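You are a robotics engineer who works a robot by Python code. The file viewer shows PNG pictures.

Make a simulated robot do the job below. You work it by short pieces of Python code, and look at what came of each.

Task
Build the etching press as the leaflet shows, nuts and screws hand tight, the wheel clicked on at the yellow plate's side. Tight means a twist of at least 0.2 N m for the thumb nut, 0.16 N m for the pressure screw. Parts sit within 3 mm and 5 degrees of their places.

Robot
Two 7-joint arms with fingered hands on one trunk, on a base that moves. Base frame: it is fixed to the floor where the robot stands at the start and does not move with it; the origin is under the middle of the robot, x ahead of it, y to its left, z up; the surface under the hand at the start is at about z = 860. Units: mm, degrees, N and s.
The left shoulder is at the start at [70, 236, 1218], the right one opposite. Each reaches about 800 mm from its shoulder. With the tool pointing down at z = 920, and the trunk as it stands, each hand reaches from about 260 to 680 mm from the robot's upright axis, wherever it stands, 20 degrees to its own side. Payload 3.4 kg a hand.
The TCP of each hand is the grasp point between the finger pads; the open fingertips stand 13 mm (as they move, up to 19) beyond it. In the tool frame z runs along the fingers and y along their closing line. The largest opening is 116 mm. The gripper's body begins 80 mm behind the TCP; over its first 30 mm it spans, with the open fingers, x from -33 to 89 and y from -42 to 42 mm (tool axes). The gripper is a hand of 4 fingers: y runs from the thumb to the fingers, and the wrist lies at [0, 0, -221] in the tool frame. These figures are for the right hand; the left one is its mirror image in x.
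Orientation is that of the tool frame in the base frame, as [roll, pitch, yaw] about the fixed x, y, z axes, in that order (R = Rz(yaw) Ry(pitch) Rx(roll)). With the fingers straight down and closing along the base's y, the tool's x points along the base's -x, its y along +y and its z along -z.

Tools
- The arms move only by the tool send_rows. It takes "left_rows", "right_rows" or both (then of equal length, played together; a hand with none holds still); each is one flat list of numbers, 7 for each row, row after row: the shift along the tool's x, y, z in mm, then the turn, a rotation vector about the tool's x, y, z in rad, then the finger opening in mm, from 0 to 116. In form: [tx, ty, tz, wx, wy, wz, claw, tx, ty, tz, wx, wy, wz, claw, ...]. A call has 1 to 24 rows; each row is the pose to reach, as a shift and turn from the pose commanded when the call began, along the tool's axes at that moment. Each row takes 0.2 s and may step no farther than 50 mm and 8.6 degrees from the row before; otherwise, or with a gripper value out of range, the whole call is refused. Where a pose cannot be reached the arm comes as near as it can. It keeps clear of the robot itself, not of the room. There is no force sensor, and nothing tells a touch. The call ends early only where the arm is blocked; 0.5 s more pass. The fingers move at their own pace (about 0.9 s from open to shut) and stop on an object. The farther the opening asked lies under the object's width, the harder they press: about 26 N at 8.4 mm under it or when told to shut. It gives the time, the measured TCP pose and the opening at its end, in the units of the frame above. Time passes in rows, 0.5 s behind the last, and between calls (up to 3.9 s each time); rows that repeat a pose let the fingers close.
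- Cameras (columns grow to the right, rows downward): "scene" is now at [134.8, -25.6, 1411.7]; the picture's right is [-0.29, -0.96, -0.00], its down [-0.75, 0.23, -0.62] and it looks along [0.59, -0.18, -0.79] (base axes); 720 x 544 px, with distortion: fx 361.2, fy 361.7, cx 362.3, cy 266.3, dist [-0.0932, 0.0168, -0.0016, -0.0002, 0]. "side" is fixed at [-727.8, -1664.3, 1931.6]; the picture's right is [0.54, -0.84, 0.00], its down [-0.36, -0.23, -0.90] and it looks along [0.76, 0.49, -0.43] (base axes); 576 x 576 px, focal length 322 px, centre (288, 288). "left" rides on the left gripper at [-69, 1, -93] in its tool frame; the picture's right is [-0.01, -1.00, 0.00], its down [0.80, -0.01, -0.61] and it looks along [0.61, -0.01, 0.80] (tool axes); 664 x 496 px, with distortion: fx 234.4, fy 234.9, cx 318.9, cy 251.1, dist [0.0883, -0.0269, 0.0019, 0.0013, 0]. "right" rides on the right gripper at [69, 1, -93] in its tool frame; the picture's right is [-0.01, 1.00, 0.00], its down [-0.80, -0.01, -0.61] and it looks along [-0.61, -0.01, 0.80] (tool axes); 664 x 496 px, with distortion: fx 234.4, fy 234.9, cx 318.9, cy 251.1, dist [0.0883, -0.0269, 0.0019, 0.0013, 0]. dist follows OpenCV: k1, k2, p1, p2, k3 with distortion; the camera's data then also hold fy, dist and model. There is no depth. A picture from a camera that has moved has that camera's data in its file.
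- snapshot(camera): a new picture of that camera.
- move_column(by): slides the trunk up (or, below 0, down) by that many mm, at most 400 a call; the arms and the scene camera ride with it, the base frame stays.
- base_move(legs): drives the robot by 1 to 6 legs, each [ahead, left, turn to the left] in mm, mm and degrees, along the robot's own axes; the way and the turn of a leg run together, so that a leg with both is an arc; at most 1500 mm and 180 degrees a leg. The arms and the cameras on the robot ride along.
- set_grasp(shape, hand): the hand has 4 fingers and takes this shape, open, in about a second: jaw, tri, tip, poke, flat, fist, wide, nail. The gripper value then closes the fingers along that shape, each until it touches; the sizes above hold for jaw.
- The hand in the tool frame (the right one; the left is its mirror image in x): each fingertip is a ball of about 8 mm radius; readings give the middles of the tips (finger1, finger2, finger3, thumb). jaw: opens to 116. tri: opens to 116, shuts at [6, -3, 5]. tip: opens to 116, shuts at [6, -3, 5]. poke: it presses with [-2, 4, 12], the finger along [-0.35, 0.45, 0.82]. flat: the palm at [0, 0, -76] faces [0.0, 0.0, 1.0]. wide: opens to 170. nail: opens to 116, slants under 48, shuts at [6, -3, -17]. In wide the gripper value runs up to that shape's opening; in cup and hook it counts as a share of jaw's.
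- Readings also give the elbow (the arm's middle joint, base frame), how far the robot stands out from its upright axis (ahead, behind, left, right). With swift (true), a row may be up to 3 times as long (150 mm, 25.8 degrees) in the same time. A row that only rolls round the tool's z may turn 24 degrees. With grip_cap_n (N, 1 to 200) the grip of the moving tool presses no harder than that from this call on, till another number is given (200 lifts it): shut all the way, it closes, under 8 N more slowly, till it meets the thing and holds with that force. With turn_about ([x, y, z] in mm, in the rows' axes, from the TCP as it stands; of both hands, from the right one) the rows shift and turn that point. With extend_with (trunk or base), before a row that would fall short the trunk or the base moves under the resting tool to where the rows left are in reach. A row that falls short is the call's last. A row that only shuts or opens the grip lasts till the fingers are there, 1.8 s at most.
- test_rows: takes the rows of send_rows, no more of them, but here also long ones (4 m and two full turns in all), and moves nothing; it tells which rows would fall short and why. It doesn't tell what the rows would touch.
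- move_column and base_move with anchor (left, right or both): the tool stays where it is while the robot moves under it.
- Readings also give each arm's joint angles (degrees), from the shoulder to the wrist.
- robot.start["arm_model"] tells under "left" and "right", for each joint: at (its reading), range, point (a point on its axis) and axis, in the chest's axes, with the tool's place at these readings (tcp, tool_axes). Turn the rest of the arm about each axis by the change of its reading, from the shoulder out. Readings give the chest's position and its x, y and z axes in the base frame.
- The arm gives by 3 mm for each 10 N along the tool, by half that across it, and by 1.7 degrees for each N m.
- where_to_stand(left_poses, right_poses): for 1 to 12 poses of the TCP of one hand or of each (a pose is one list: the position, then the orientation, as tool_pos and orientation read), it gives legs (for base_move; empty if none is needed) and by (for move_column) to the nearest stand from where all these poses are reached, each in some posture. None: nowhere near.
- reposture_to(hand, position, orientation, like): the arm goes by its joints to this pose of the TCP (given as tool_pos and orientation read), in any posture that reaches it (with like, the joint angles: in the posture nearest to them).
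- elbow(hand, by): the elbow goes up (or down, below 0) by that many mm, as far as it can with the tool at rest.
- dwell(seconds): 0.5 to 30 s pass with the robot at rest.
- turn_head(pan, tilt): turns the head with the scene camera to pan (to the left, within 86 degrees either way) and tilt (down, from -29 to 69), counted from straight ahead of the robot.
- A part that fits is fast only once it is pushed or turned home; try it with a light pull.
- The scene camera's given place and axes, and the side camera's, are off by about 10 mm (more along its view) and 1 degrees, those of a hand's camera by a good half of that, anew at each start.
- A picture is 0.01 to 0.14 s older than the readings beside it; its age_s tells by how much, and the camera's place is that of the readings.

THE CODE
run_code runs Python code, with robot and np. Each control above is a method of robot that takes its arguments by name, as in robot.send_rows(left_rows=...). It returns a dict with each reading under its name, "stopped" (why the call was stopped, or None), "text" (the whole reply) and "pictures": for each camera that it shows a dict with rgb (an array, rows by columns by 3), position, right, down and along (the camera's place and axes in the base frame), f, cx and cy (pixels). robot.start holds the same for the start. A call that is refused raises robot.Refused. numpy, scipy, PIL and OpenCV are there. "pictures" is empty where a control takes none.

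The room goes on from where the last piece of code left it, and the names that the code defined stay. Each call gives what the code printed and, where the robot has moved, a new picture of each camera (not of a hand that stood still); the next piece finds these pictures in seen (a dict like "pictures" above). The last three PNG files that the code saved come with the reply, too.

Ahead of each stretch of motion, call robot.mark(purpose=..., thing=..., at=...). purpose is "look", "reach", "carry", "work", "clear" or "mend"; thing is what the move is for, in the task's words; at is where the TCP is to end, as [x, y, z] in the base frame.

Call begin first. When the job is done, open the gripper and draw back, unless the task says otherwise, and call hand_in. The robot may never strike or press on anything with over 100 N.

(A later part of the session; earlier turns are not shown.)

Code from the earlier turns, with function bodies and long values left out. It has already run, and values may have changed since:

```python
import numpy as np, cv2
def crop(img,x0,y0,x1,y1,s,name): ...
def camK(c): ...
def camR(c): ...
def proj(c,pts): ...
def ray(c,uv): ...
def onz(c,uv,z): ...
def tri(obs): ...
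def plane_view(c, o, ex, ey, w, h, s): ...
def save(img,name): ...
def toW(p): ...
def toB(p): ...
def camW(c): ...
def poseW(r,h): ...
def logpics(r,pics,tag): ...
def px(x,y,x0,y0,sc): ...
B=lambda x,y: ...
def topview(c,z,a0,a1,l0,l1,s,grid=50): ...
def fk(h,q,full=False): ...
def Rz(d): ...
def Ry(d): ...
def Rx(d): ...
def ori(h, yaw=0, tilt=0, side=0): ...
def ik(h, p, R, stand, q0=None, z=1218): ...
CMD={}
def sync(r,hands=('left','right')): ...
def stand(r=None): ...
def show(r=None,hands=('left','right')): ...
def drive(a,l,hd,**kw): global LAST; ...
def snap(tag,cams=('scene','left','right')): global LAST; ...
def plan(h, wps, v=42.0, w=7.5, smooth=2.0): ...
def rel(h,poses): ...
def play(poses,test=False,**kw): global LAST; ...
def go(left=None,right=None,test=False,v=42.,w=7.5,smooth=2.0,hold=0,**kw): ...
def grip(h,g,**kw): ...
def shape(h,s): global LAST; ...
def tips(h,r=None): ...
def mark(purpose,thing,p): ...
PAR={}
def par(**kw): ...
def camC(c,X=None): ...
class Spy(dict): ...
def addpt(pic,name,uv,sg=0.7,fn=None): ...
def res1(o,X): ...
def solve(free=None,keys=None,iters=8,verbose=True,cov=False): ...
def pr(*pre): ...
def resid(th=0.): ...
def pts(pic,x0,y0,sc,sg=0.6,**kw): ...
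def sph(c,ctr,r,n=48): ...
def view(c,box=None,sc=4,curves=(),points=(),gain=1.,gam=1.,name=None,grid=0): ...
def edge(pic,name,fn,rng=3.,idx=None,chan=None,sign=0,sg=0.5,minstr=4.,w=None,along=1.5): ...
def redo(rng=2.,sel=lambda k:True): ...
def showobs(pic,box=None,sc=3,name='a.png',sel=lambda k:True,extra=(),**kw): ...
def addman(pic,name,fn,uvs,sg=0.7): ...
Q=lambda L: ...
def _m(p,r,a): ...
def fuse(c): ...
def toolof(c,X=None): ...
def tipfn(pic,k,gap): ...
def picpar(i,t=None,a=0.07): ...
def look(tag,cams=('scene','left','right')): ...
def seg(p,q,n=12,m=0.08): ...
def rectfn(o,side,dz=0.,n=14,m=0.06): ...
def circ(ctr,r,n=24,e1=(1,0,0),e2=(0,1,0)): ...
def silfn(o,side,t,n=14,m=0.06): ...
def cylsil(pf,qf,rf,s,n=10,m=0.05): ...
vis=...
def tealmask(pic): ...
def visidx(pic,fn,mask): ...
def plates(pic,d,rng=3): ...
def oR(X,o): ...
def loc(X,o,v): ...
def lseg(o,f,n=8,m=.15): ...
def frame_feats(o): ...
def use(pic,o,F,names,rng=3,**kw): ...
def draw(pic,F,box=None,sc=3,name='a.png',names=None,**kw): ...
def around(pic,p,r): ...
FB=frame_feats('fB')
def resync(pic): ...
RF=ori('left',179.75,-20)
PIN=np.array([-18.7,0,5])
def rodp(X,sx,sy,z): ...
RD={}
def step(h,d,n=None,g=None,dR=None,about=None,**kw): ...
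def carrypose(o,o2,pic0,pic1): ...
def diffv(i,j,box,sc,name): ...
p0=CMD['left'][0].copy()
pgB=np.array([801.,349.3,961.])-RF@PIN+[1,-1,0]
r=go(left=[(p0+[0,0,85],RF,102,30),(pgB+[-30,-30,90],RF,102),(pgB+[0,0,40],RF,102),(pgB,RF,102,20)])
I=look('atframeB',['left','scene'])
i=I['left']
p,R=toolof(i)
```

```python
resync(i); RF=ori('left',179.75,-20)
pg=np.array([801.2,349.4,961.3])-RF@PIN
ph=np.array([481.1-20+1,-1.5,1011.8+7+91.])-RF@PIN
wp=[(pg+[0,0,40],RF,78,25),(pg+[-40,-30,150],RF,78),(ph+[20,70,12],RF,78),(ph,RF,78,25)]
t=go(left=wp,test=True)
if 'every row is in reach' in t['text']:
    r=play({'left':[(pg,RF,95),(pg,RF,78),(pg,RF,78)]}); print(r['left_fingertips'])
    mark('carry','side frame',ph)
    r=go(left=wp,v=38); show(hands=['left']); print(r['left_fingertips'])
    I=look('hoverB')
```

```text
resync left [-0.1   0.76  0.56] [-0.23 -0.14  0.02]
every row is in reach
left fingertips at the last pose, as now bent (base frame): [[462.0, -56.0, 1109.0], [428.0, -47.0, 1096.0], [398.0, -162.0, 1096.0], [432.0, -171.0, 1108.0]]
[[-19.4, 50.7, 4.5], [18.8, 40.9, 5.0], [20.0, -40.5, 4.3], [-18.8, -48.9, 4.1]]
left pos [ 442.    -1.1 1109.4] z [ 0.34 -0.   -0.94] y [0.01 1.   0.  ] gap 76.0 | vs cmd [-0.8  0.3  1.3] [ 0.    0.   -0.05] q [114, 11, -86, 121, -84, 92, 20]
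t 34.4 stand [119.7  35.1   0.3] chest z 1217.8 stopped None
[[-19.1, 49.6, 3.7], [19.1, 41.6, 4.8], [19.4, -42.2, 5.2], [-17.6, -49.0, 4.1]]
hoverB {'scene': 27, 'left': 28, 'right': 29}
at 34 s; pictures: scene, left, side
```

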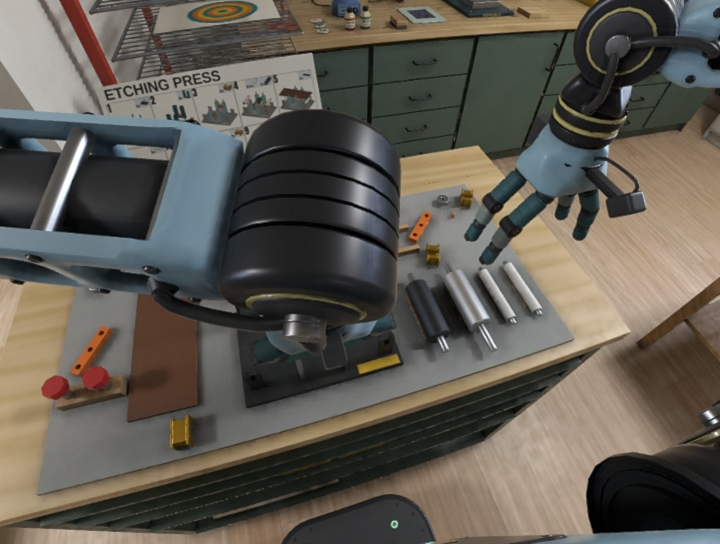

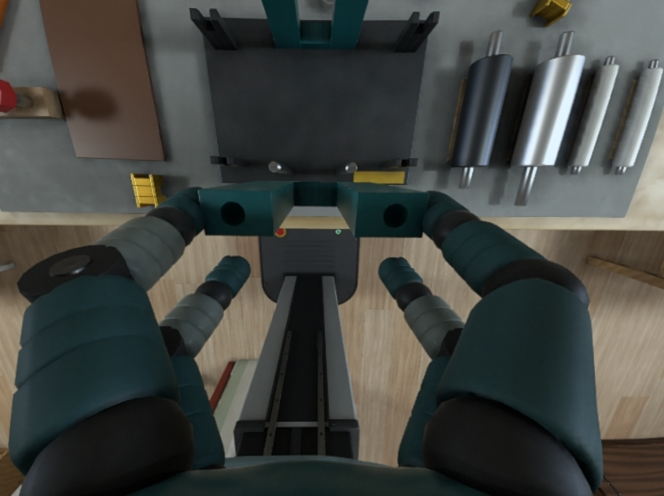

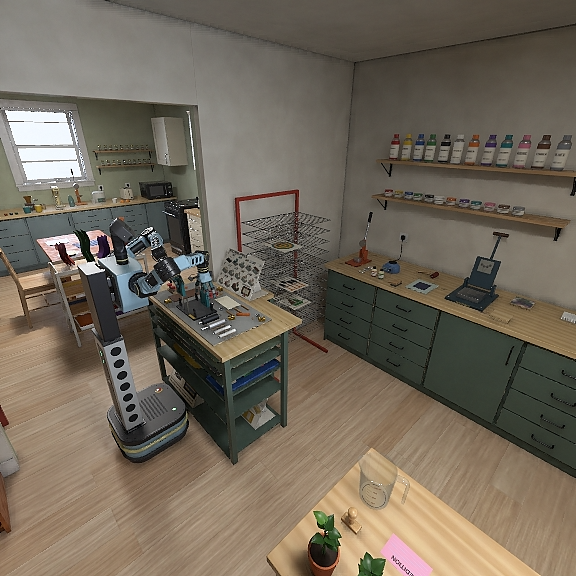

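```python
i=28; p,R=toolof(i); q=p+R@PIN
par(hB_a=q[0]-1.5,hB_l=q[1],hB_z=q[2]+11,hB_yaw=-.26,hB_rx=0,hB_ry=-1); HB=frame_feats('hB')
plates(i,dict(bed='NLR',base='FLR',yel='NFL',mat='NR'),4); plates(29,vis[5],3)
use(i,'hB',HB,'holeL holeR topNL topNR',6)
solve(); use(i,'hB',HB,'holeL holeR topNL topNR sillF',4); use(i,'hB',HB,'vINL vINR sillN',4,minstr=1.5,chan=(-1,.5,.5)); solve()
edge(i,'rod.topNL',RD['topNL'],2,idx=[0,1,2,3,4,5,6,7,15]);edge(i,'rod.topNR',RD['topNR'],2,idx=[0,1,9,10,11,12,13,14,15])
use(i,'hB',HB,'vIFL vIFR topFL topFR',2,minstr=2)
solve();redo(1.5,lambda k:k[0]==i);solve()
pr('hB','rod_')
for sy in(1,-1): print(loc(PAR,'hB',[0,sy*32,-PAR['fr_H']])-rodp(PAR,-1,sy,PAR['rod_z']))
a=view(i,(250,150,380,190),10,gam=.7); b=showobs(i,(180,145,440,245),5,None,gam=.7)
save(np.vstack([a,b]),'a.png');draw(29,[HB,RD],(490,80,664,220),7,'b.png',gam=.7);
```

```text
rms px 0.396 n 207
rms px 0.409 n 207
rms px 0.416 n 207
rms px 0.39 n 207
hB a=459.31(0.35) l=-1.84(0.33) z=1121.43(0.87) yaw=-0.46(0.12) rx=0.50(0.32) ry=-1.41(0.12)
rod_ a=549.21(0.28) l=0.61(0.23) z=1011.59(0.89) yaw=-0.26(0.07) A=136.15(0.21) L=64.32(0.16) r=3.88(0.06) rt=3.65(0.13)
[-19.23  -2.05   8.63]
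[-19.44  -1.73   8.07]
b.png pic 29 x0,y0,sc 490 80 7
at 34 s; pictures: a.png, b.png
```

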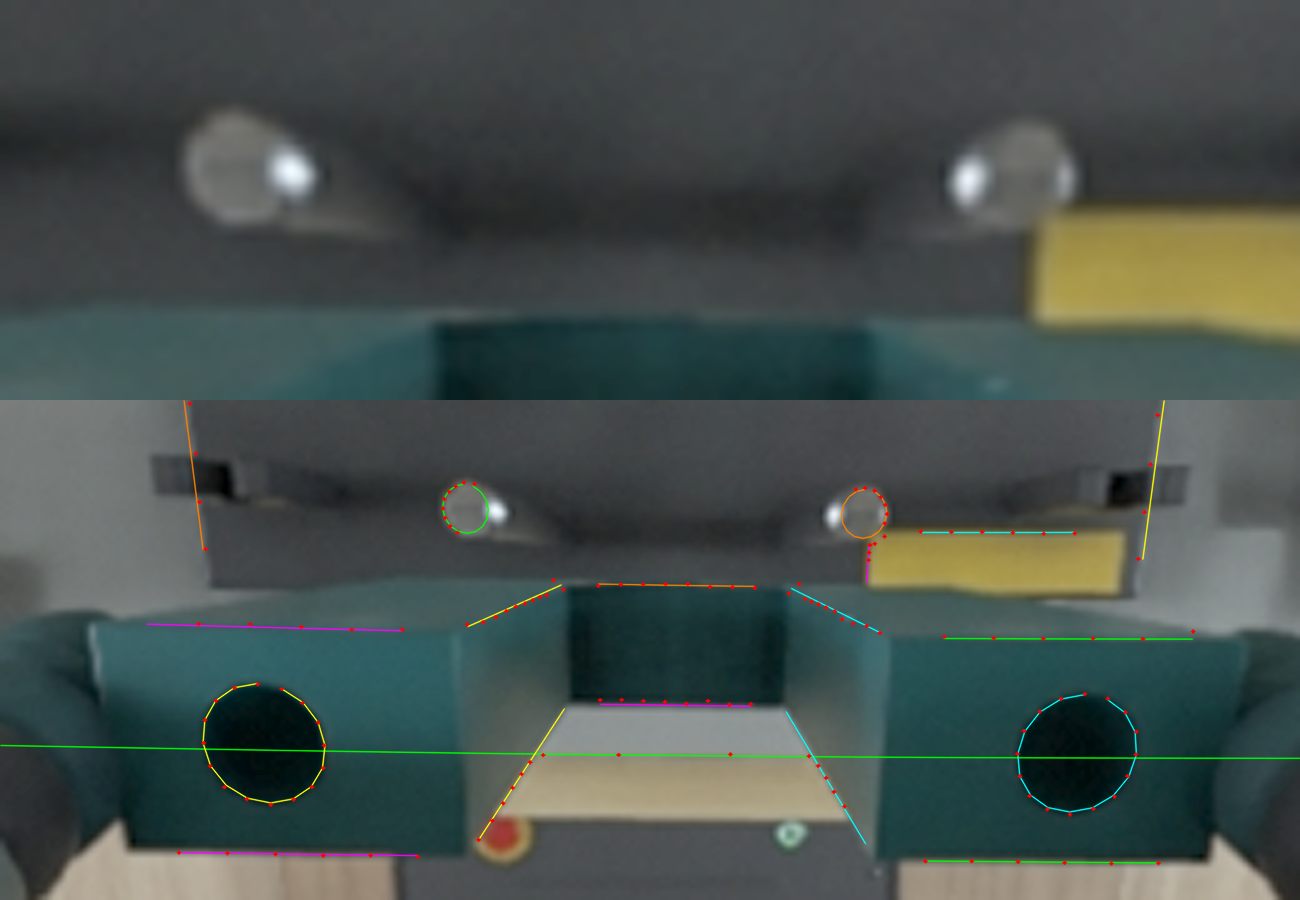

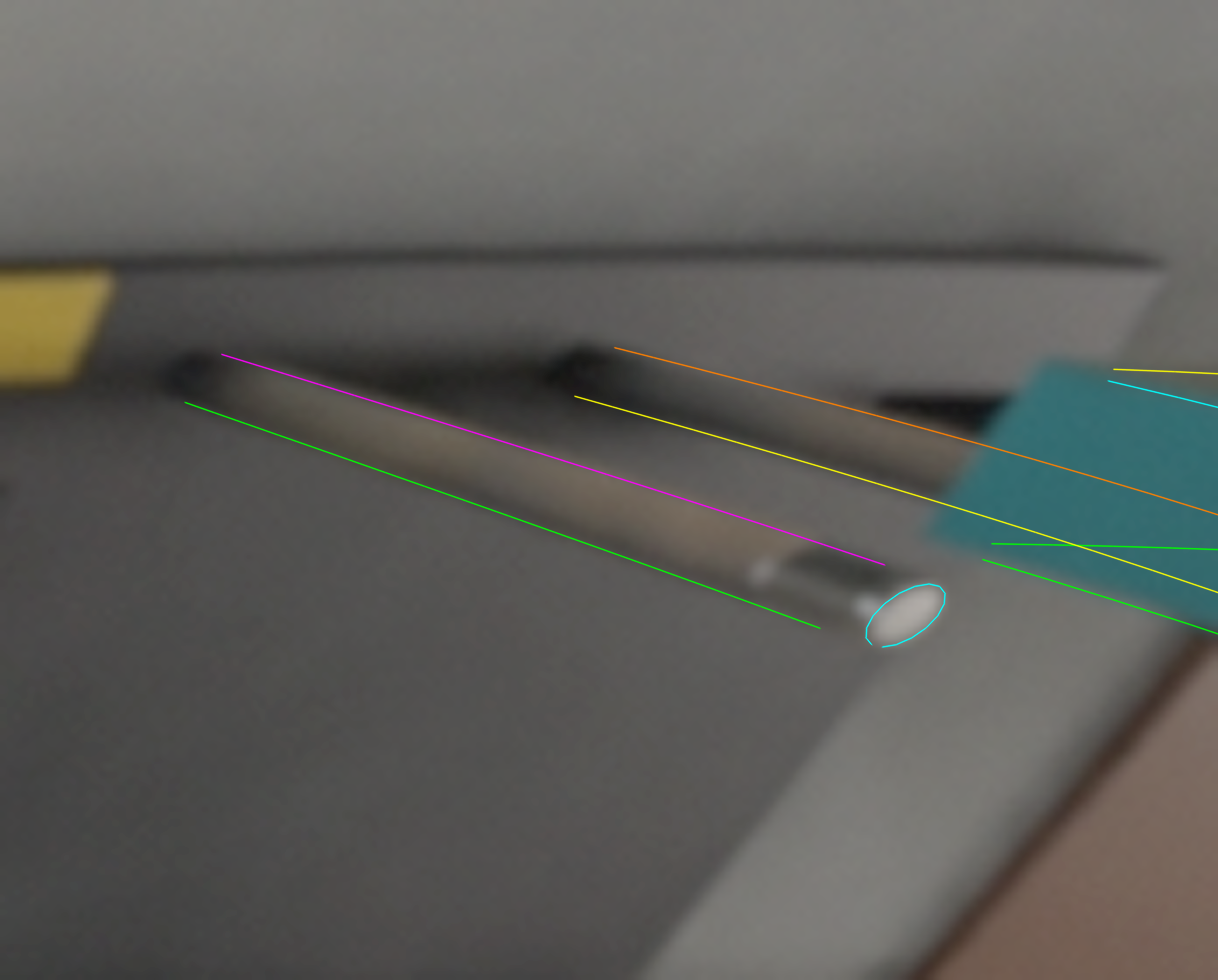

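```python
def corner(o,f): return lambda X,c: loc(X,o,f(X))[None]
for n,sx,sy,uv in (('cNL',-1,1,(569,304)),('cNR',-1,-1,(786,308)),('cFL',1,1,(568,188)),('cFR',1,-1,(788,192))):
    addpt(28,'hB.'+n,px(*uv,180,145,5),.5,corner('hB',lambda X,sx=sx,sy=sy:[sx*X['fr_T']/2,sy*X['fr_w']/2,-X['fr_D']]))
solve();pr('hB')
def align(h,o,v,target,yaw,pic=None,rx=0,ry=0):
    # new command so that point v of held object o comes to target, upright
    p,R,_=CMD[h]; D=Rz(yaw)@Ry(ry)@Rx(rx)@oR(PAR,o).T; q=loc(PAR,o,v)
    return np.array(target)+D@(p-q), D@R
tgt=(rodp(PAR,-1,1,PAR['rod_z'])+rodp(PAR,-1,-1,PAR['rod_z']))/2
p1,R1=align('left','hB',[0,0,-PAR['fr_H']],tgt+[0,0,3.5],PAR['rod_yaw']); print(p1-CMD['left'][0])
r=go(left=[(p1,R1,None,12)]); show(hands=['left'])
I=look('hoverB2'); i=I['left']
plates(i,dict(bed='NLR',base='FLR',mat='NR'),4); plates(I['right'],vis[5],3)
carrypose('hB','hB2',28,i); HB2=frame_feats('hB2')
solve();redo(1.5,lambda k:k[0]==i);solve();carrypose('hB','hB2',28,i)
for sy in(1,-1): print(loc(PAR,'hB2',[0,sy*32,-PAR['fr_H']])-rodp(PAR,-1,sy,PAR['rod_z']))
draw(I['right'],[HB2,RD],(490,80,664,220),7,'b.png',gam=.7);
```

```text
rms px 0.391 n 207
hB a=459.32(0.35) l=-1.77(0.32) z=1121.44(0.87) yaw=-0.43(0.12) rx=0.26(0.16) ry=-1.29(0.11)
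[21.53  2.58 -4.44]
left pos [ 462.8    0.5 1103. ] z [ 0.32 -0.   -0.95] y [ 0.  1. -0.] gap 76.0 | vs cmd [-1.5 -0.7 -0.7] [ 0.16 -0.09 -0.05] q [112, 13, -88, 118, -86, 91, 15]
t 35.7 stand [119.7  35.1   0.3] chest z 1217.8 stopped None
hoverB2 {'scene': 30, 'left': 31, 'right': 32}
rms px 0.421 n 219
rms px 0.41 n 219
[ 0.54 -1.1   3.17]
[ 0.46 -0.76  2.99]
b.png pic 32 x0,y0,sc 490 80 7
at 36 s; pictures: scene, left, side, b.png
```

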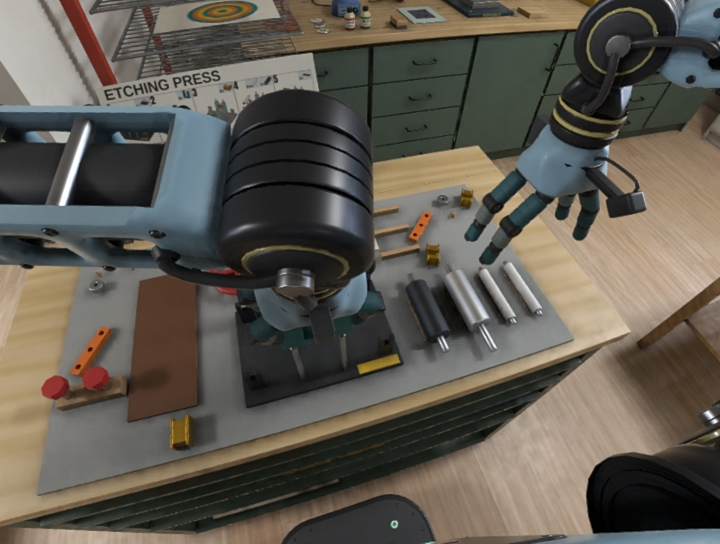

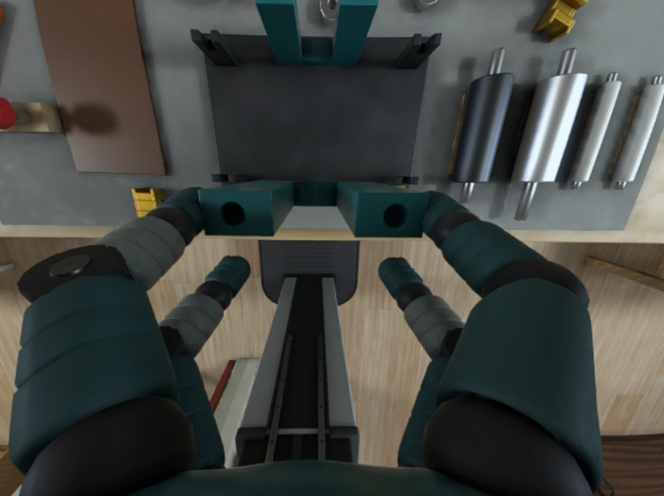

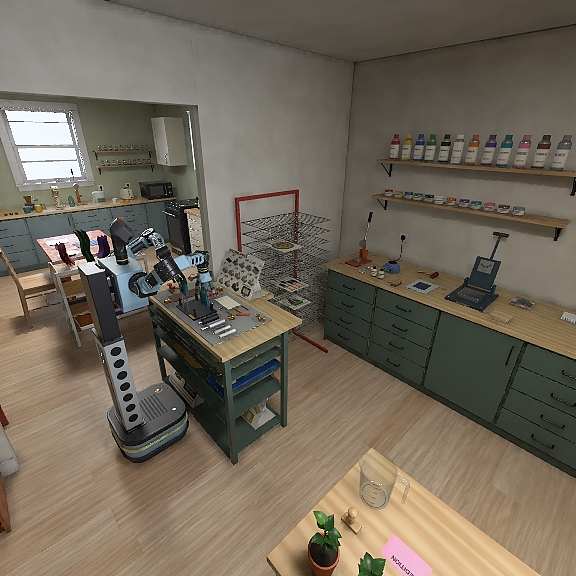

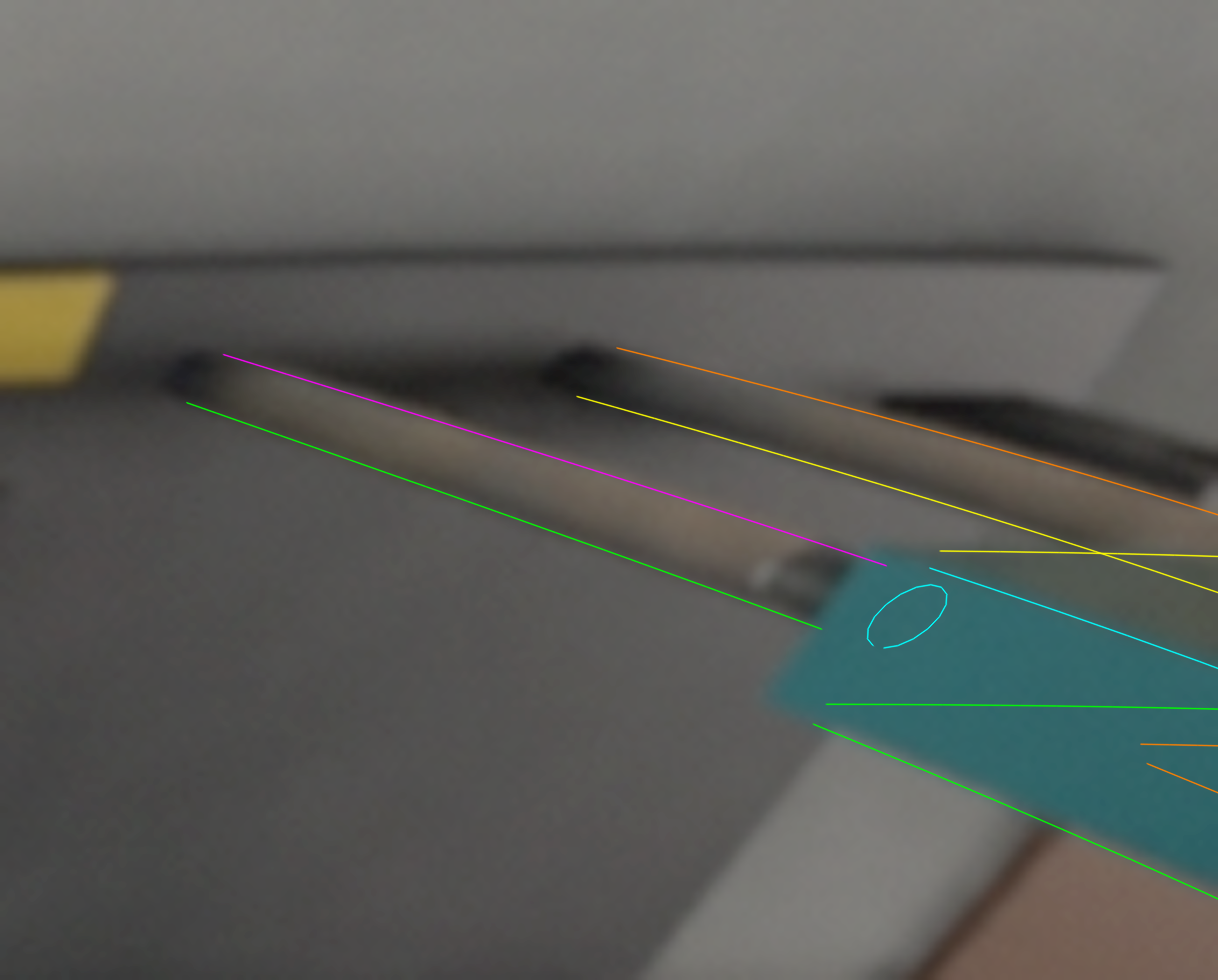

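```python
p0=CMD['left'][0].copy(); mark('carry','side frame',p0+[0,0,-133])
r=go(left=[(p0+[-.2,.9,-1],None,None,2),(p0+[-.2,.9,-10],None,None,3)],smooth=1); show(hands=['left']); print(r['left_fingertips'])
I=look('insB1',['left'])
diffv(31,I['left'],(180,165,440,245),5,'a.png')
```

```text
left pos [ 463.1    2.6 1093.4] z [ 0.32 -0.   -0.95] y [ 0.  1. -0.] gap 76.0 | vs cmd [-1.   0.6 -0.3] [ 0.17  0.01 -0.05] q [112, 13, -89, 119, -87, 90, 16]
t 36.9 stand [119.7  35.1   0.3] chest z 1217.8 stopped None
[[-19.1, 49.6, 3.7], [19.1, 41.6, 4.8], [19.4, -42.2, 5.2], [-17.6, -49.0, 4.1]]
insB1 {'left': 33}
at 37 s; pictures: scene, left, side, a.png
```

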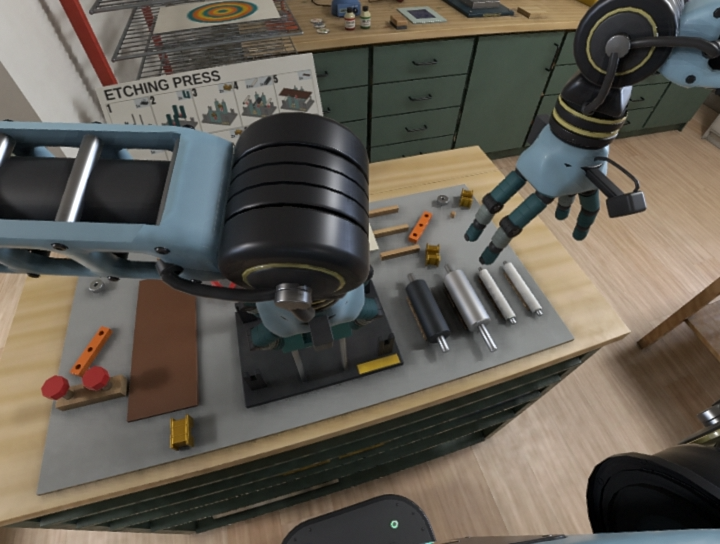

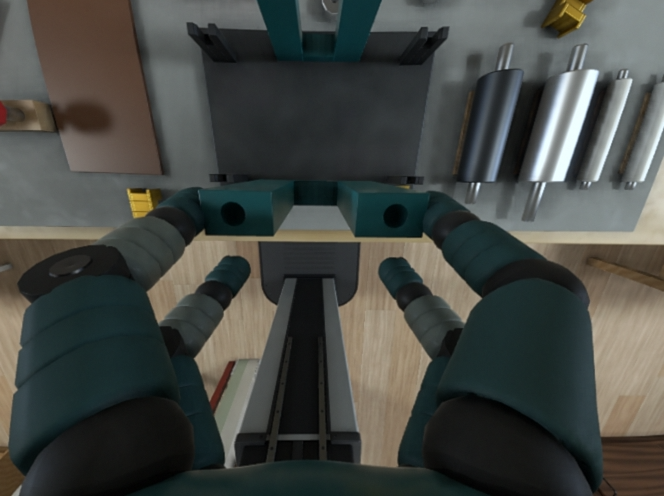

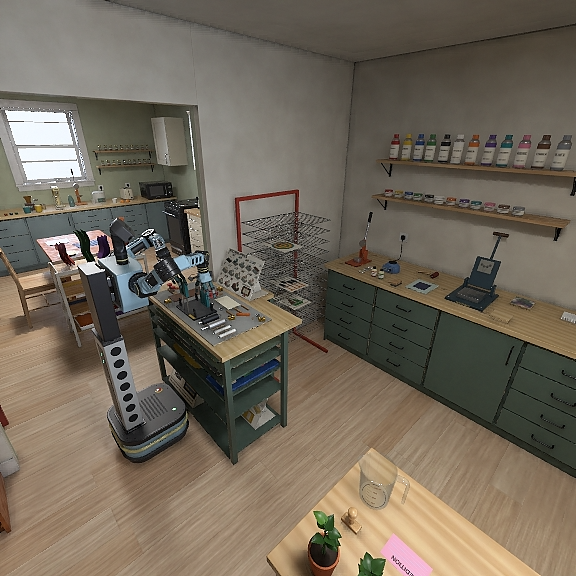

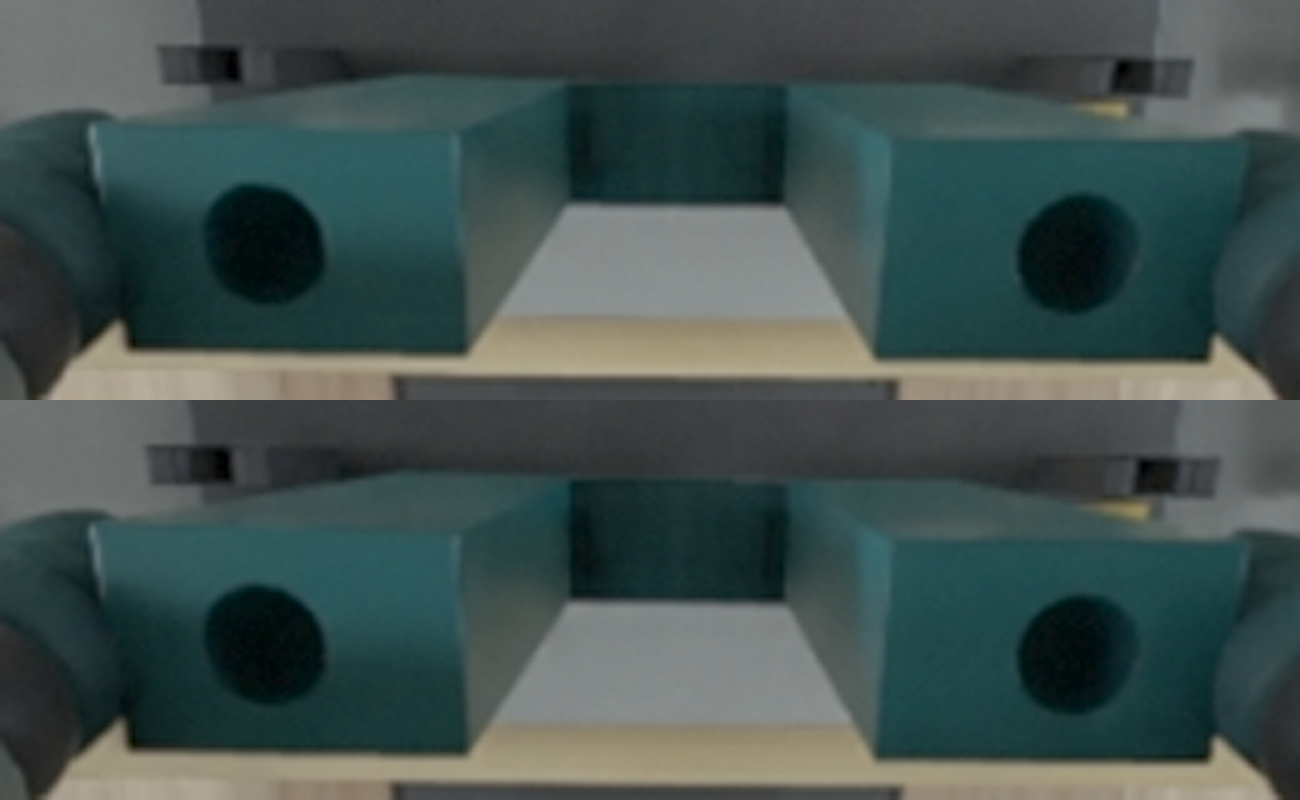

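```python
p0=CMD['left'][0].copy()
r=go(left=[(p0+[0,0,-116],None,None,16),(p0+[0,0,-123.5],None,None,4)]); show(hands=['left']); print(r['left_fingertips'])
I=look('seatB',['left','right'])
```

```text
left pos [463.7   0.7 969.2] z [ 0.32 -0.   -0.95] y [ 0.  1. -0.] gap 76.3 | vs cmd [-0.4 -1.4 -1. ] [ 0.16 -0.09  0.05] q [101, 10, -104, 121, -105, 80, 24]
t 39.6 stand [119.7  35.1   0.3] chest z 1217.8 stopped None
[[-19.1, 49.6, 3.7], [19.1, 41.6, 4.8], [19.4, -42.2, 5.2], [-17.6, -49.0, 4.1]]
seatB {'left': 34, 'right': 35}
at 40 s; pictures: scene, left, side
```

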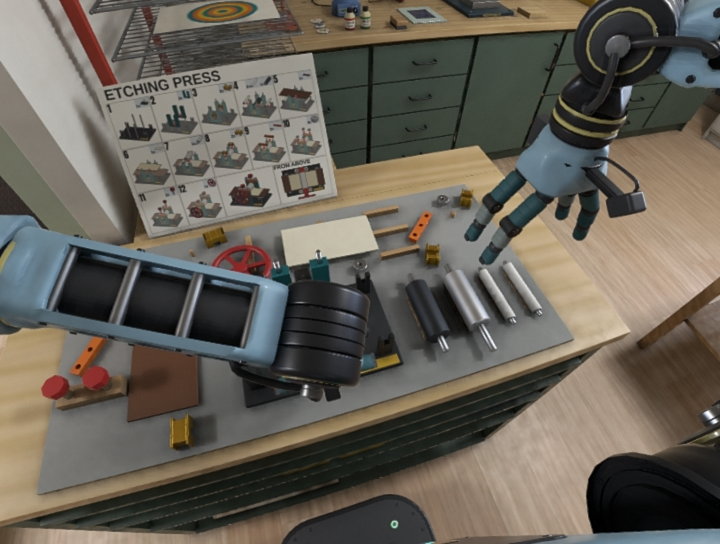

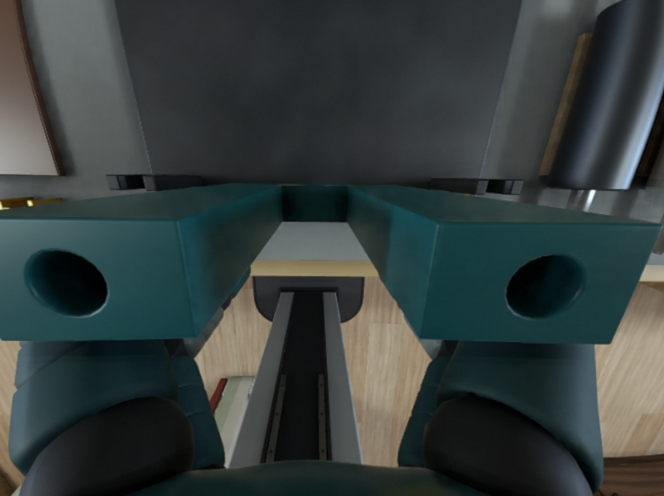

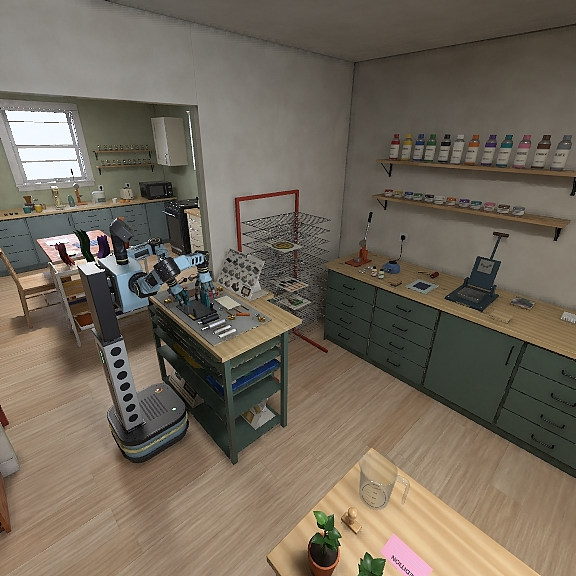

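```python
i=34
par(hC_a=481,hC_l=1,hC_z=1045,hC_yaw=-.26,hC_rx=0,hC_ry=0); HC=frame_feats('hC')
for n,f,uv in (('hL',lambda X:[0,32,0],(66,283)),('hR',lambda X:[0,-32,0],(547,286)),('a',lambda X:[9,16.7,0],(179,221)),('b',lambda X:[9,-16.7,0],(441,224)),('c',lambda X:[-9,16.7,0],(197,338)),('d',lambda X:[-9,-16.7,0],(421,341)),('e',lambda X:[-9,16.7,-90],(282,221)),('f',lambda X:[-9,-16.7,-90],(347,222))):
    addpt(i,'hC.'+n,uv,2,corner('hC',f))
solve(free=lambda k:k.startswith('hC'),iters=20); pr('hC')
use(i,'hC',HC,'holeL holeR topNL topNR topOR sillF sillN vINL vINR topFL topFR',4)
plates(i,dict(base='LR',bed='R'),4);plates(35,dict(mat='NR',yel='NFR',felt='NFR'),3)
solve();pr('hC')
draw(i,[HC,RD],None,2,'a.png',gam=.7);draw(35,[HC,RD],(430,60,664,260),6,'b.png',gam=.7);
```

```text
rms px 1.237 n 6
hC a=482.11(0.13) l=0.85(0.16) z=1045.39(0.14) yaw=-0.40(0.32) rx=0.18(0.37) ry=-0.09(0.45)
rms px 0.446 n 237
hC a=482.15(0.61) l=1.53(0.36) z=1045.31(0.78) yaw=0.14(0.10) rx=-0.29(0.12) ry=0.04(0.10)
a.png pic 34 x0,y0,sc 0 0 2
b.png pic 35 x0,y0,sc 430 60 6
at 40 s; pictures: a.png, b.png
```

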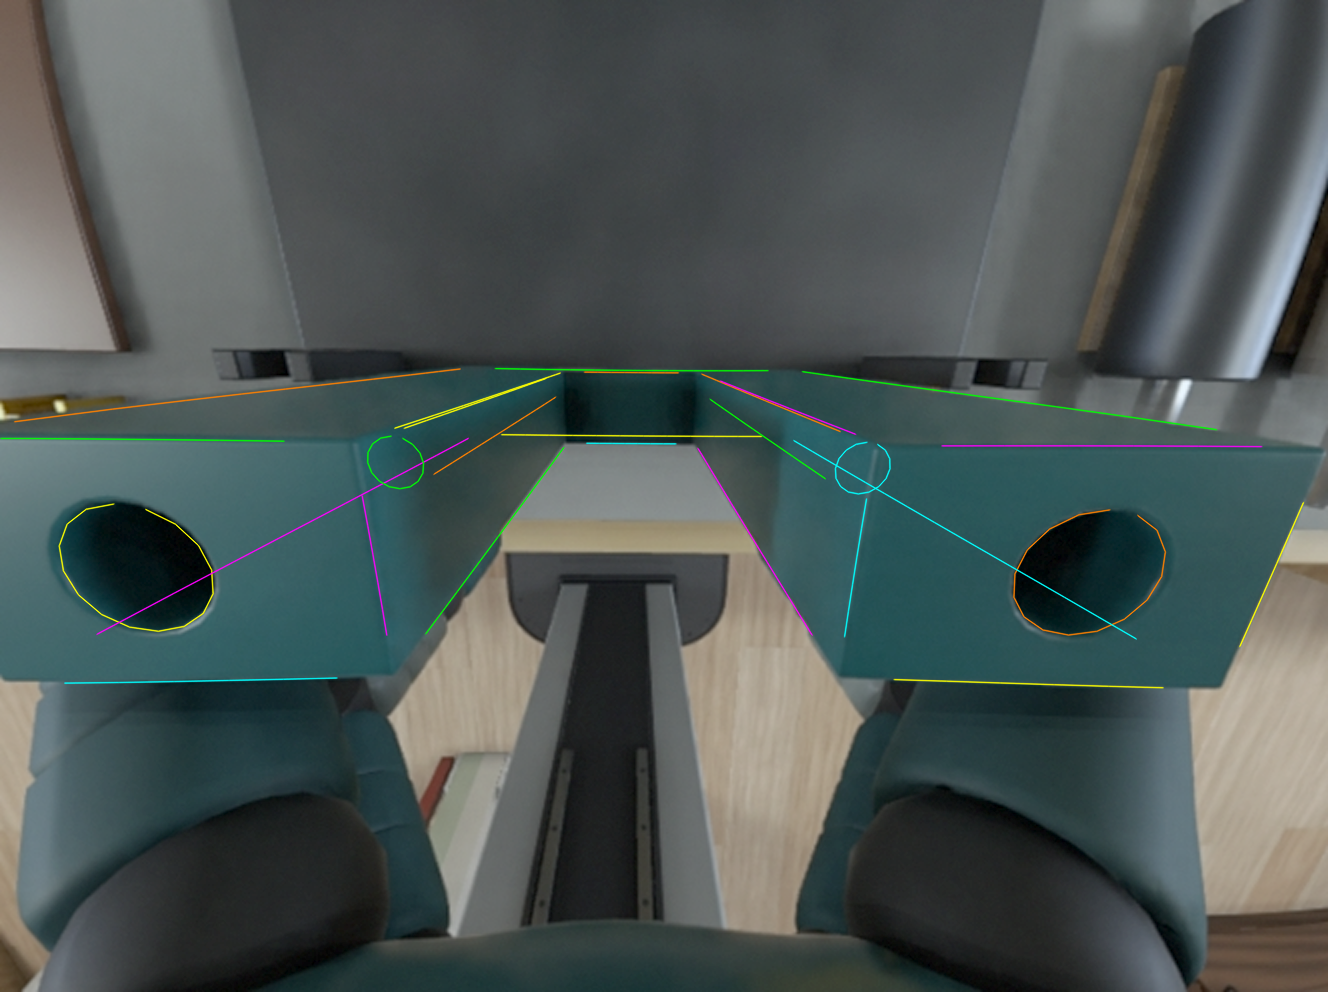

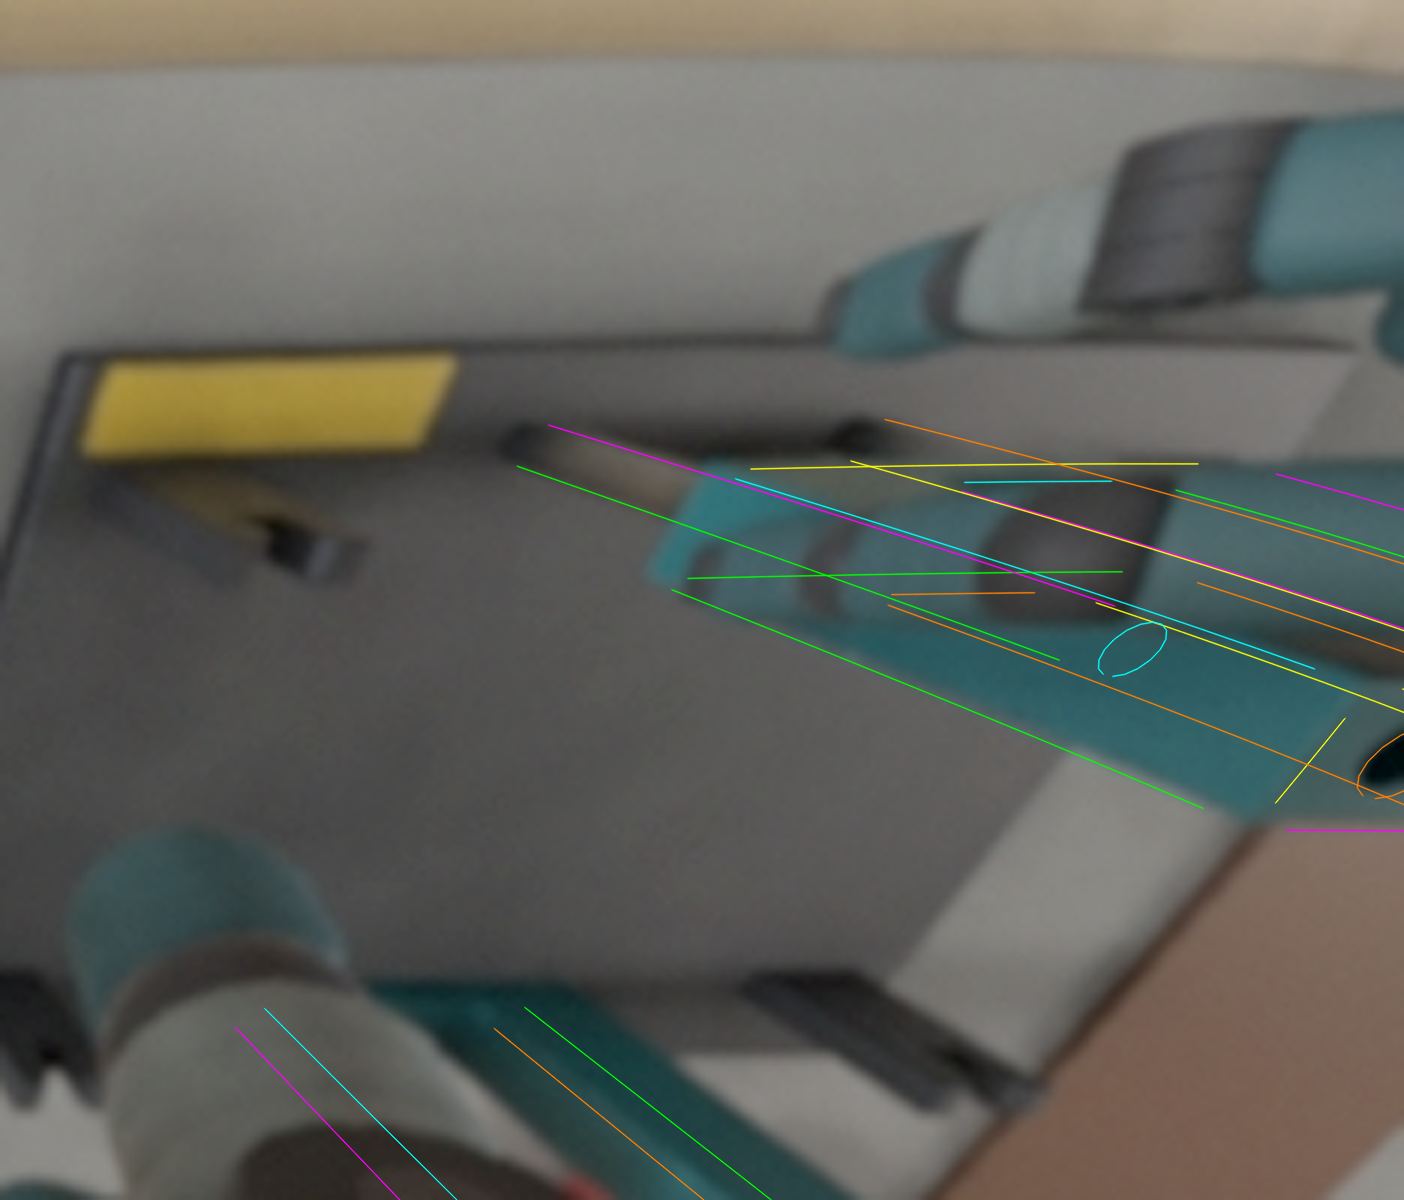

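```python
p0=CMD['left'][0].copy(); mark('mend','side frame',p0+[0,0,-62])
r=step('left',[-.3,-.3,-20],v=5,smooth=1); show(hands=['left']); print(r['left_fingertips'])
I=look('downB',['left','right'])
diffv(34,I['left'],(0,165,664,360),2,'a.png')
```

```text
left pos [463.    1.1 949.2] z [ 0.32 -0.   -0.95] y [ 0.  1. -0.] gap 76.4 | vs cmd [-0.9 -0.6 -1. ] [ 0.16 -0.09  0.05] q [99, 9, -107, 121, -108, 79, 25]
t 41.2 stand [119.7  35.1   0.3] chest z 1217.8 stopped None
[[-19.1, 49.6, 3.7], [19.1, 41.6, 4.8], [19.4, -42.2, 5.2], [-17.6, -49.0, 4.1]]
downB {'left': 36, 'right': 37}
at 41 s; pictures: scene, left, side, a.png
```

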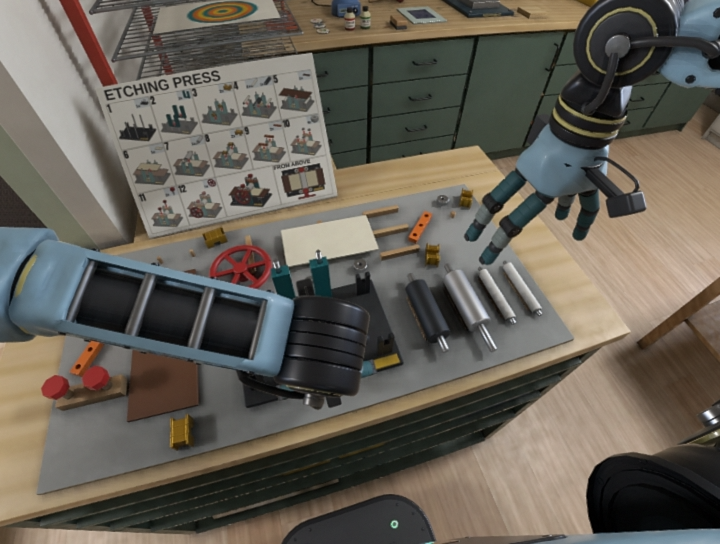

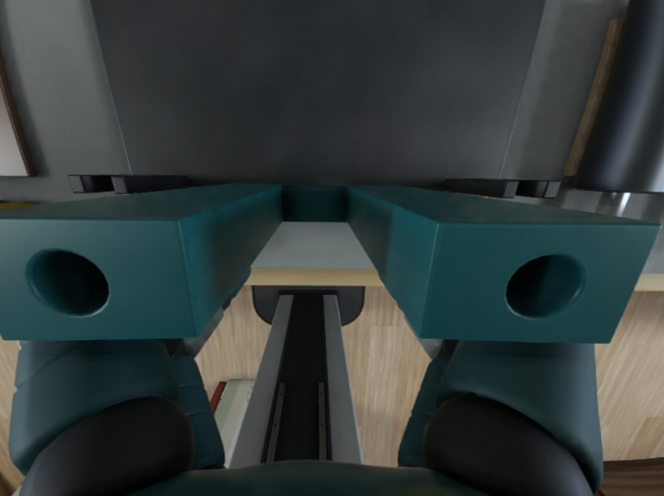

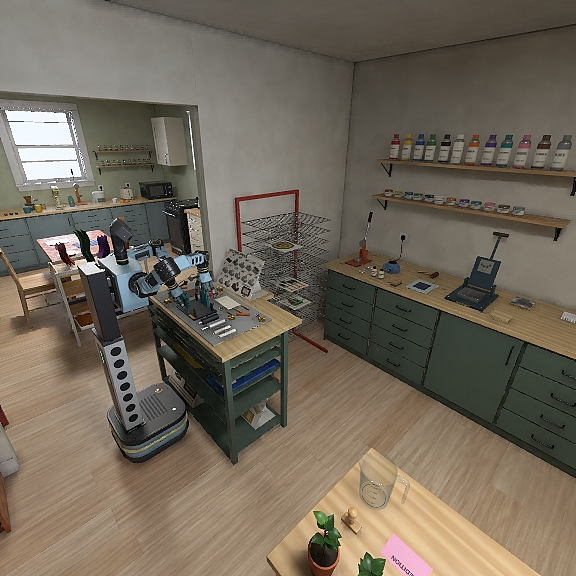

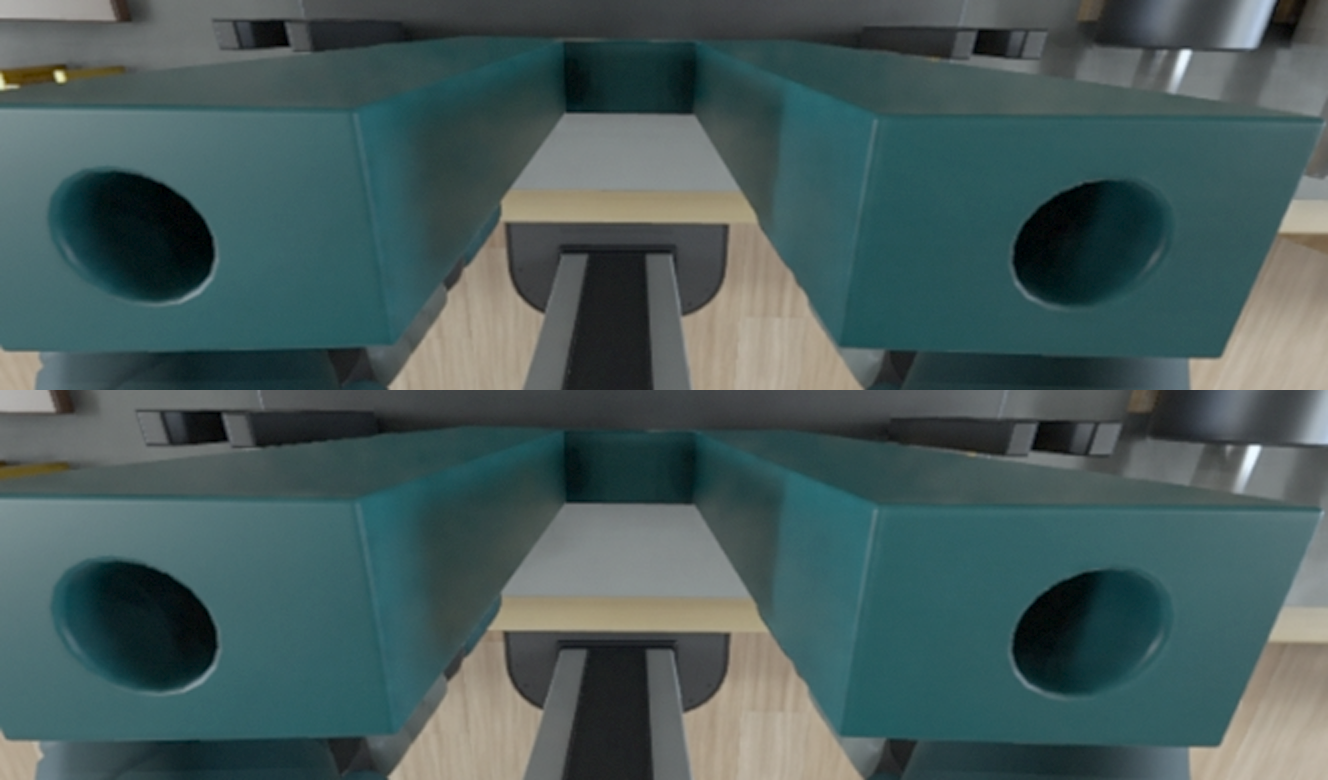

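```python
r=step('left',[0,0,-32],v=6,smooth=1); show(hands=['left'])
I=look('downB2',['left','right'])
view(I['right'],(430,60,664,260),5,gam=.7,name='a.png');
```

```text
left pos [462.5   1.4 917.6] z [ 0.32 -0.   -0.95] y [ 0.  1. -0.] gap 76.4 | vs cmd [-1.4 -0.3 -0.6] [ 0.16 -0.09 -0.05] q [97, 7, -112, 119, -112, 76, 27]
t 43.0 stand [119.7  35.1   0.3] chest z 1216.4 stopped None
downB2 {'left': 38, 'right': 39}
a.png pic 39 x0,y0,sc 430 60 5
at 43 s; pictures: scene, left, side, a.png
```

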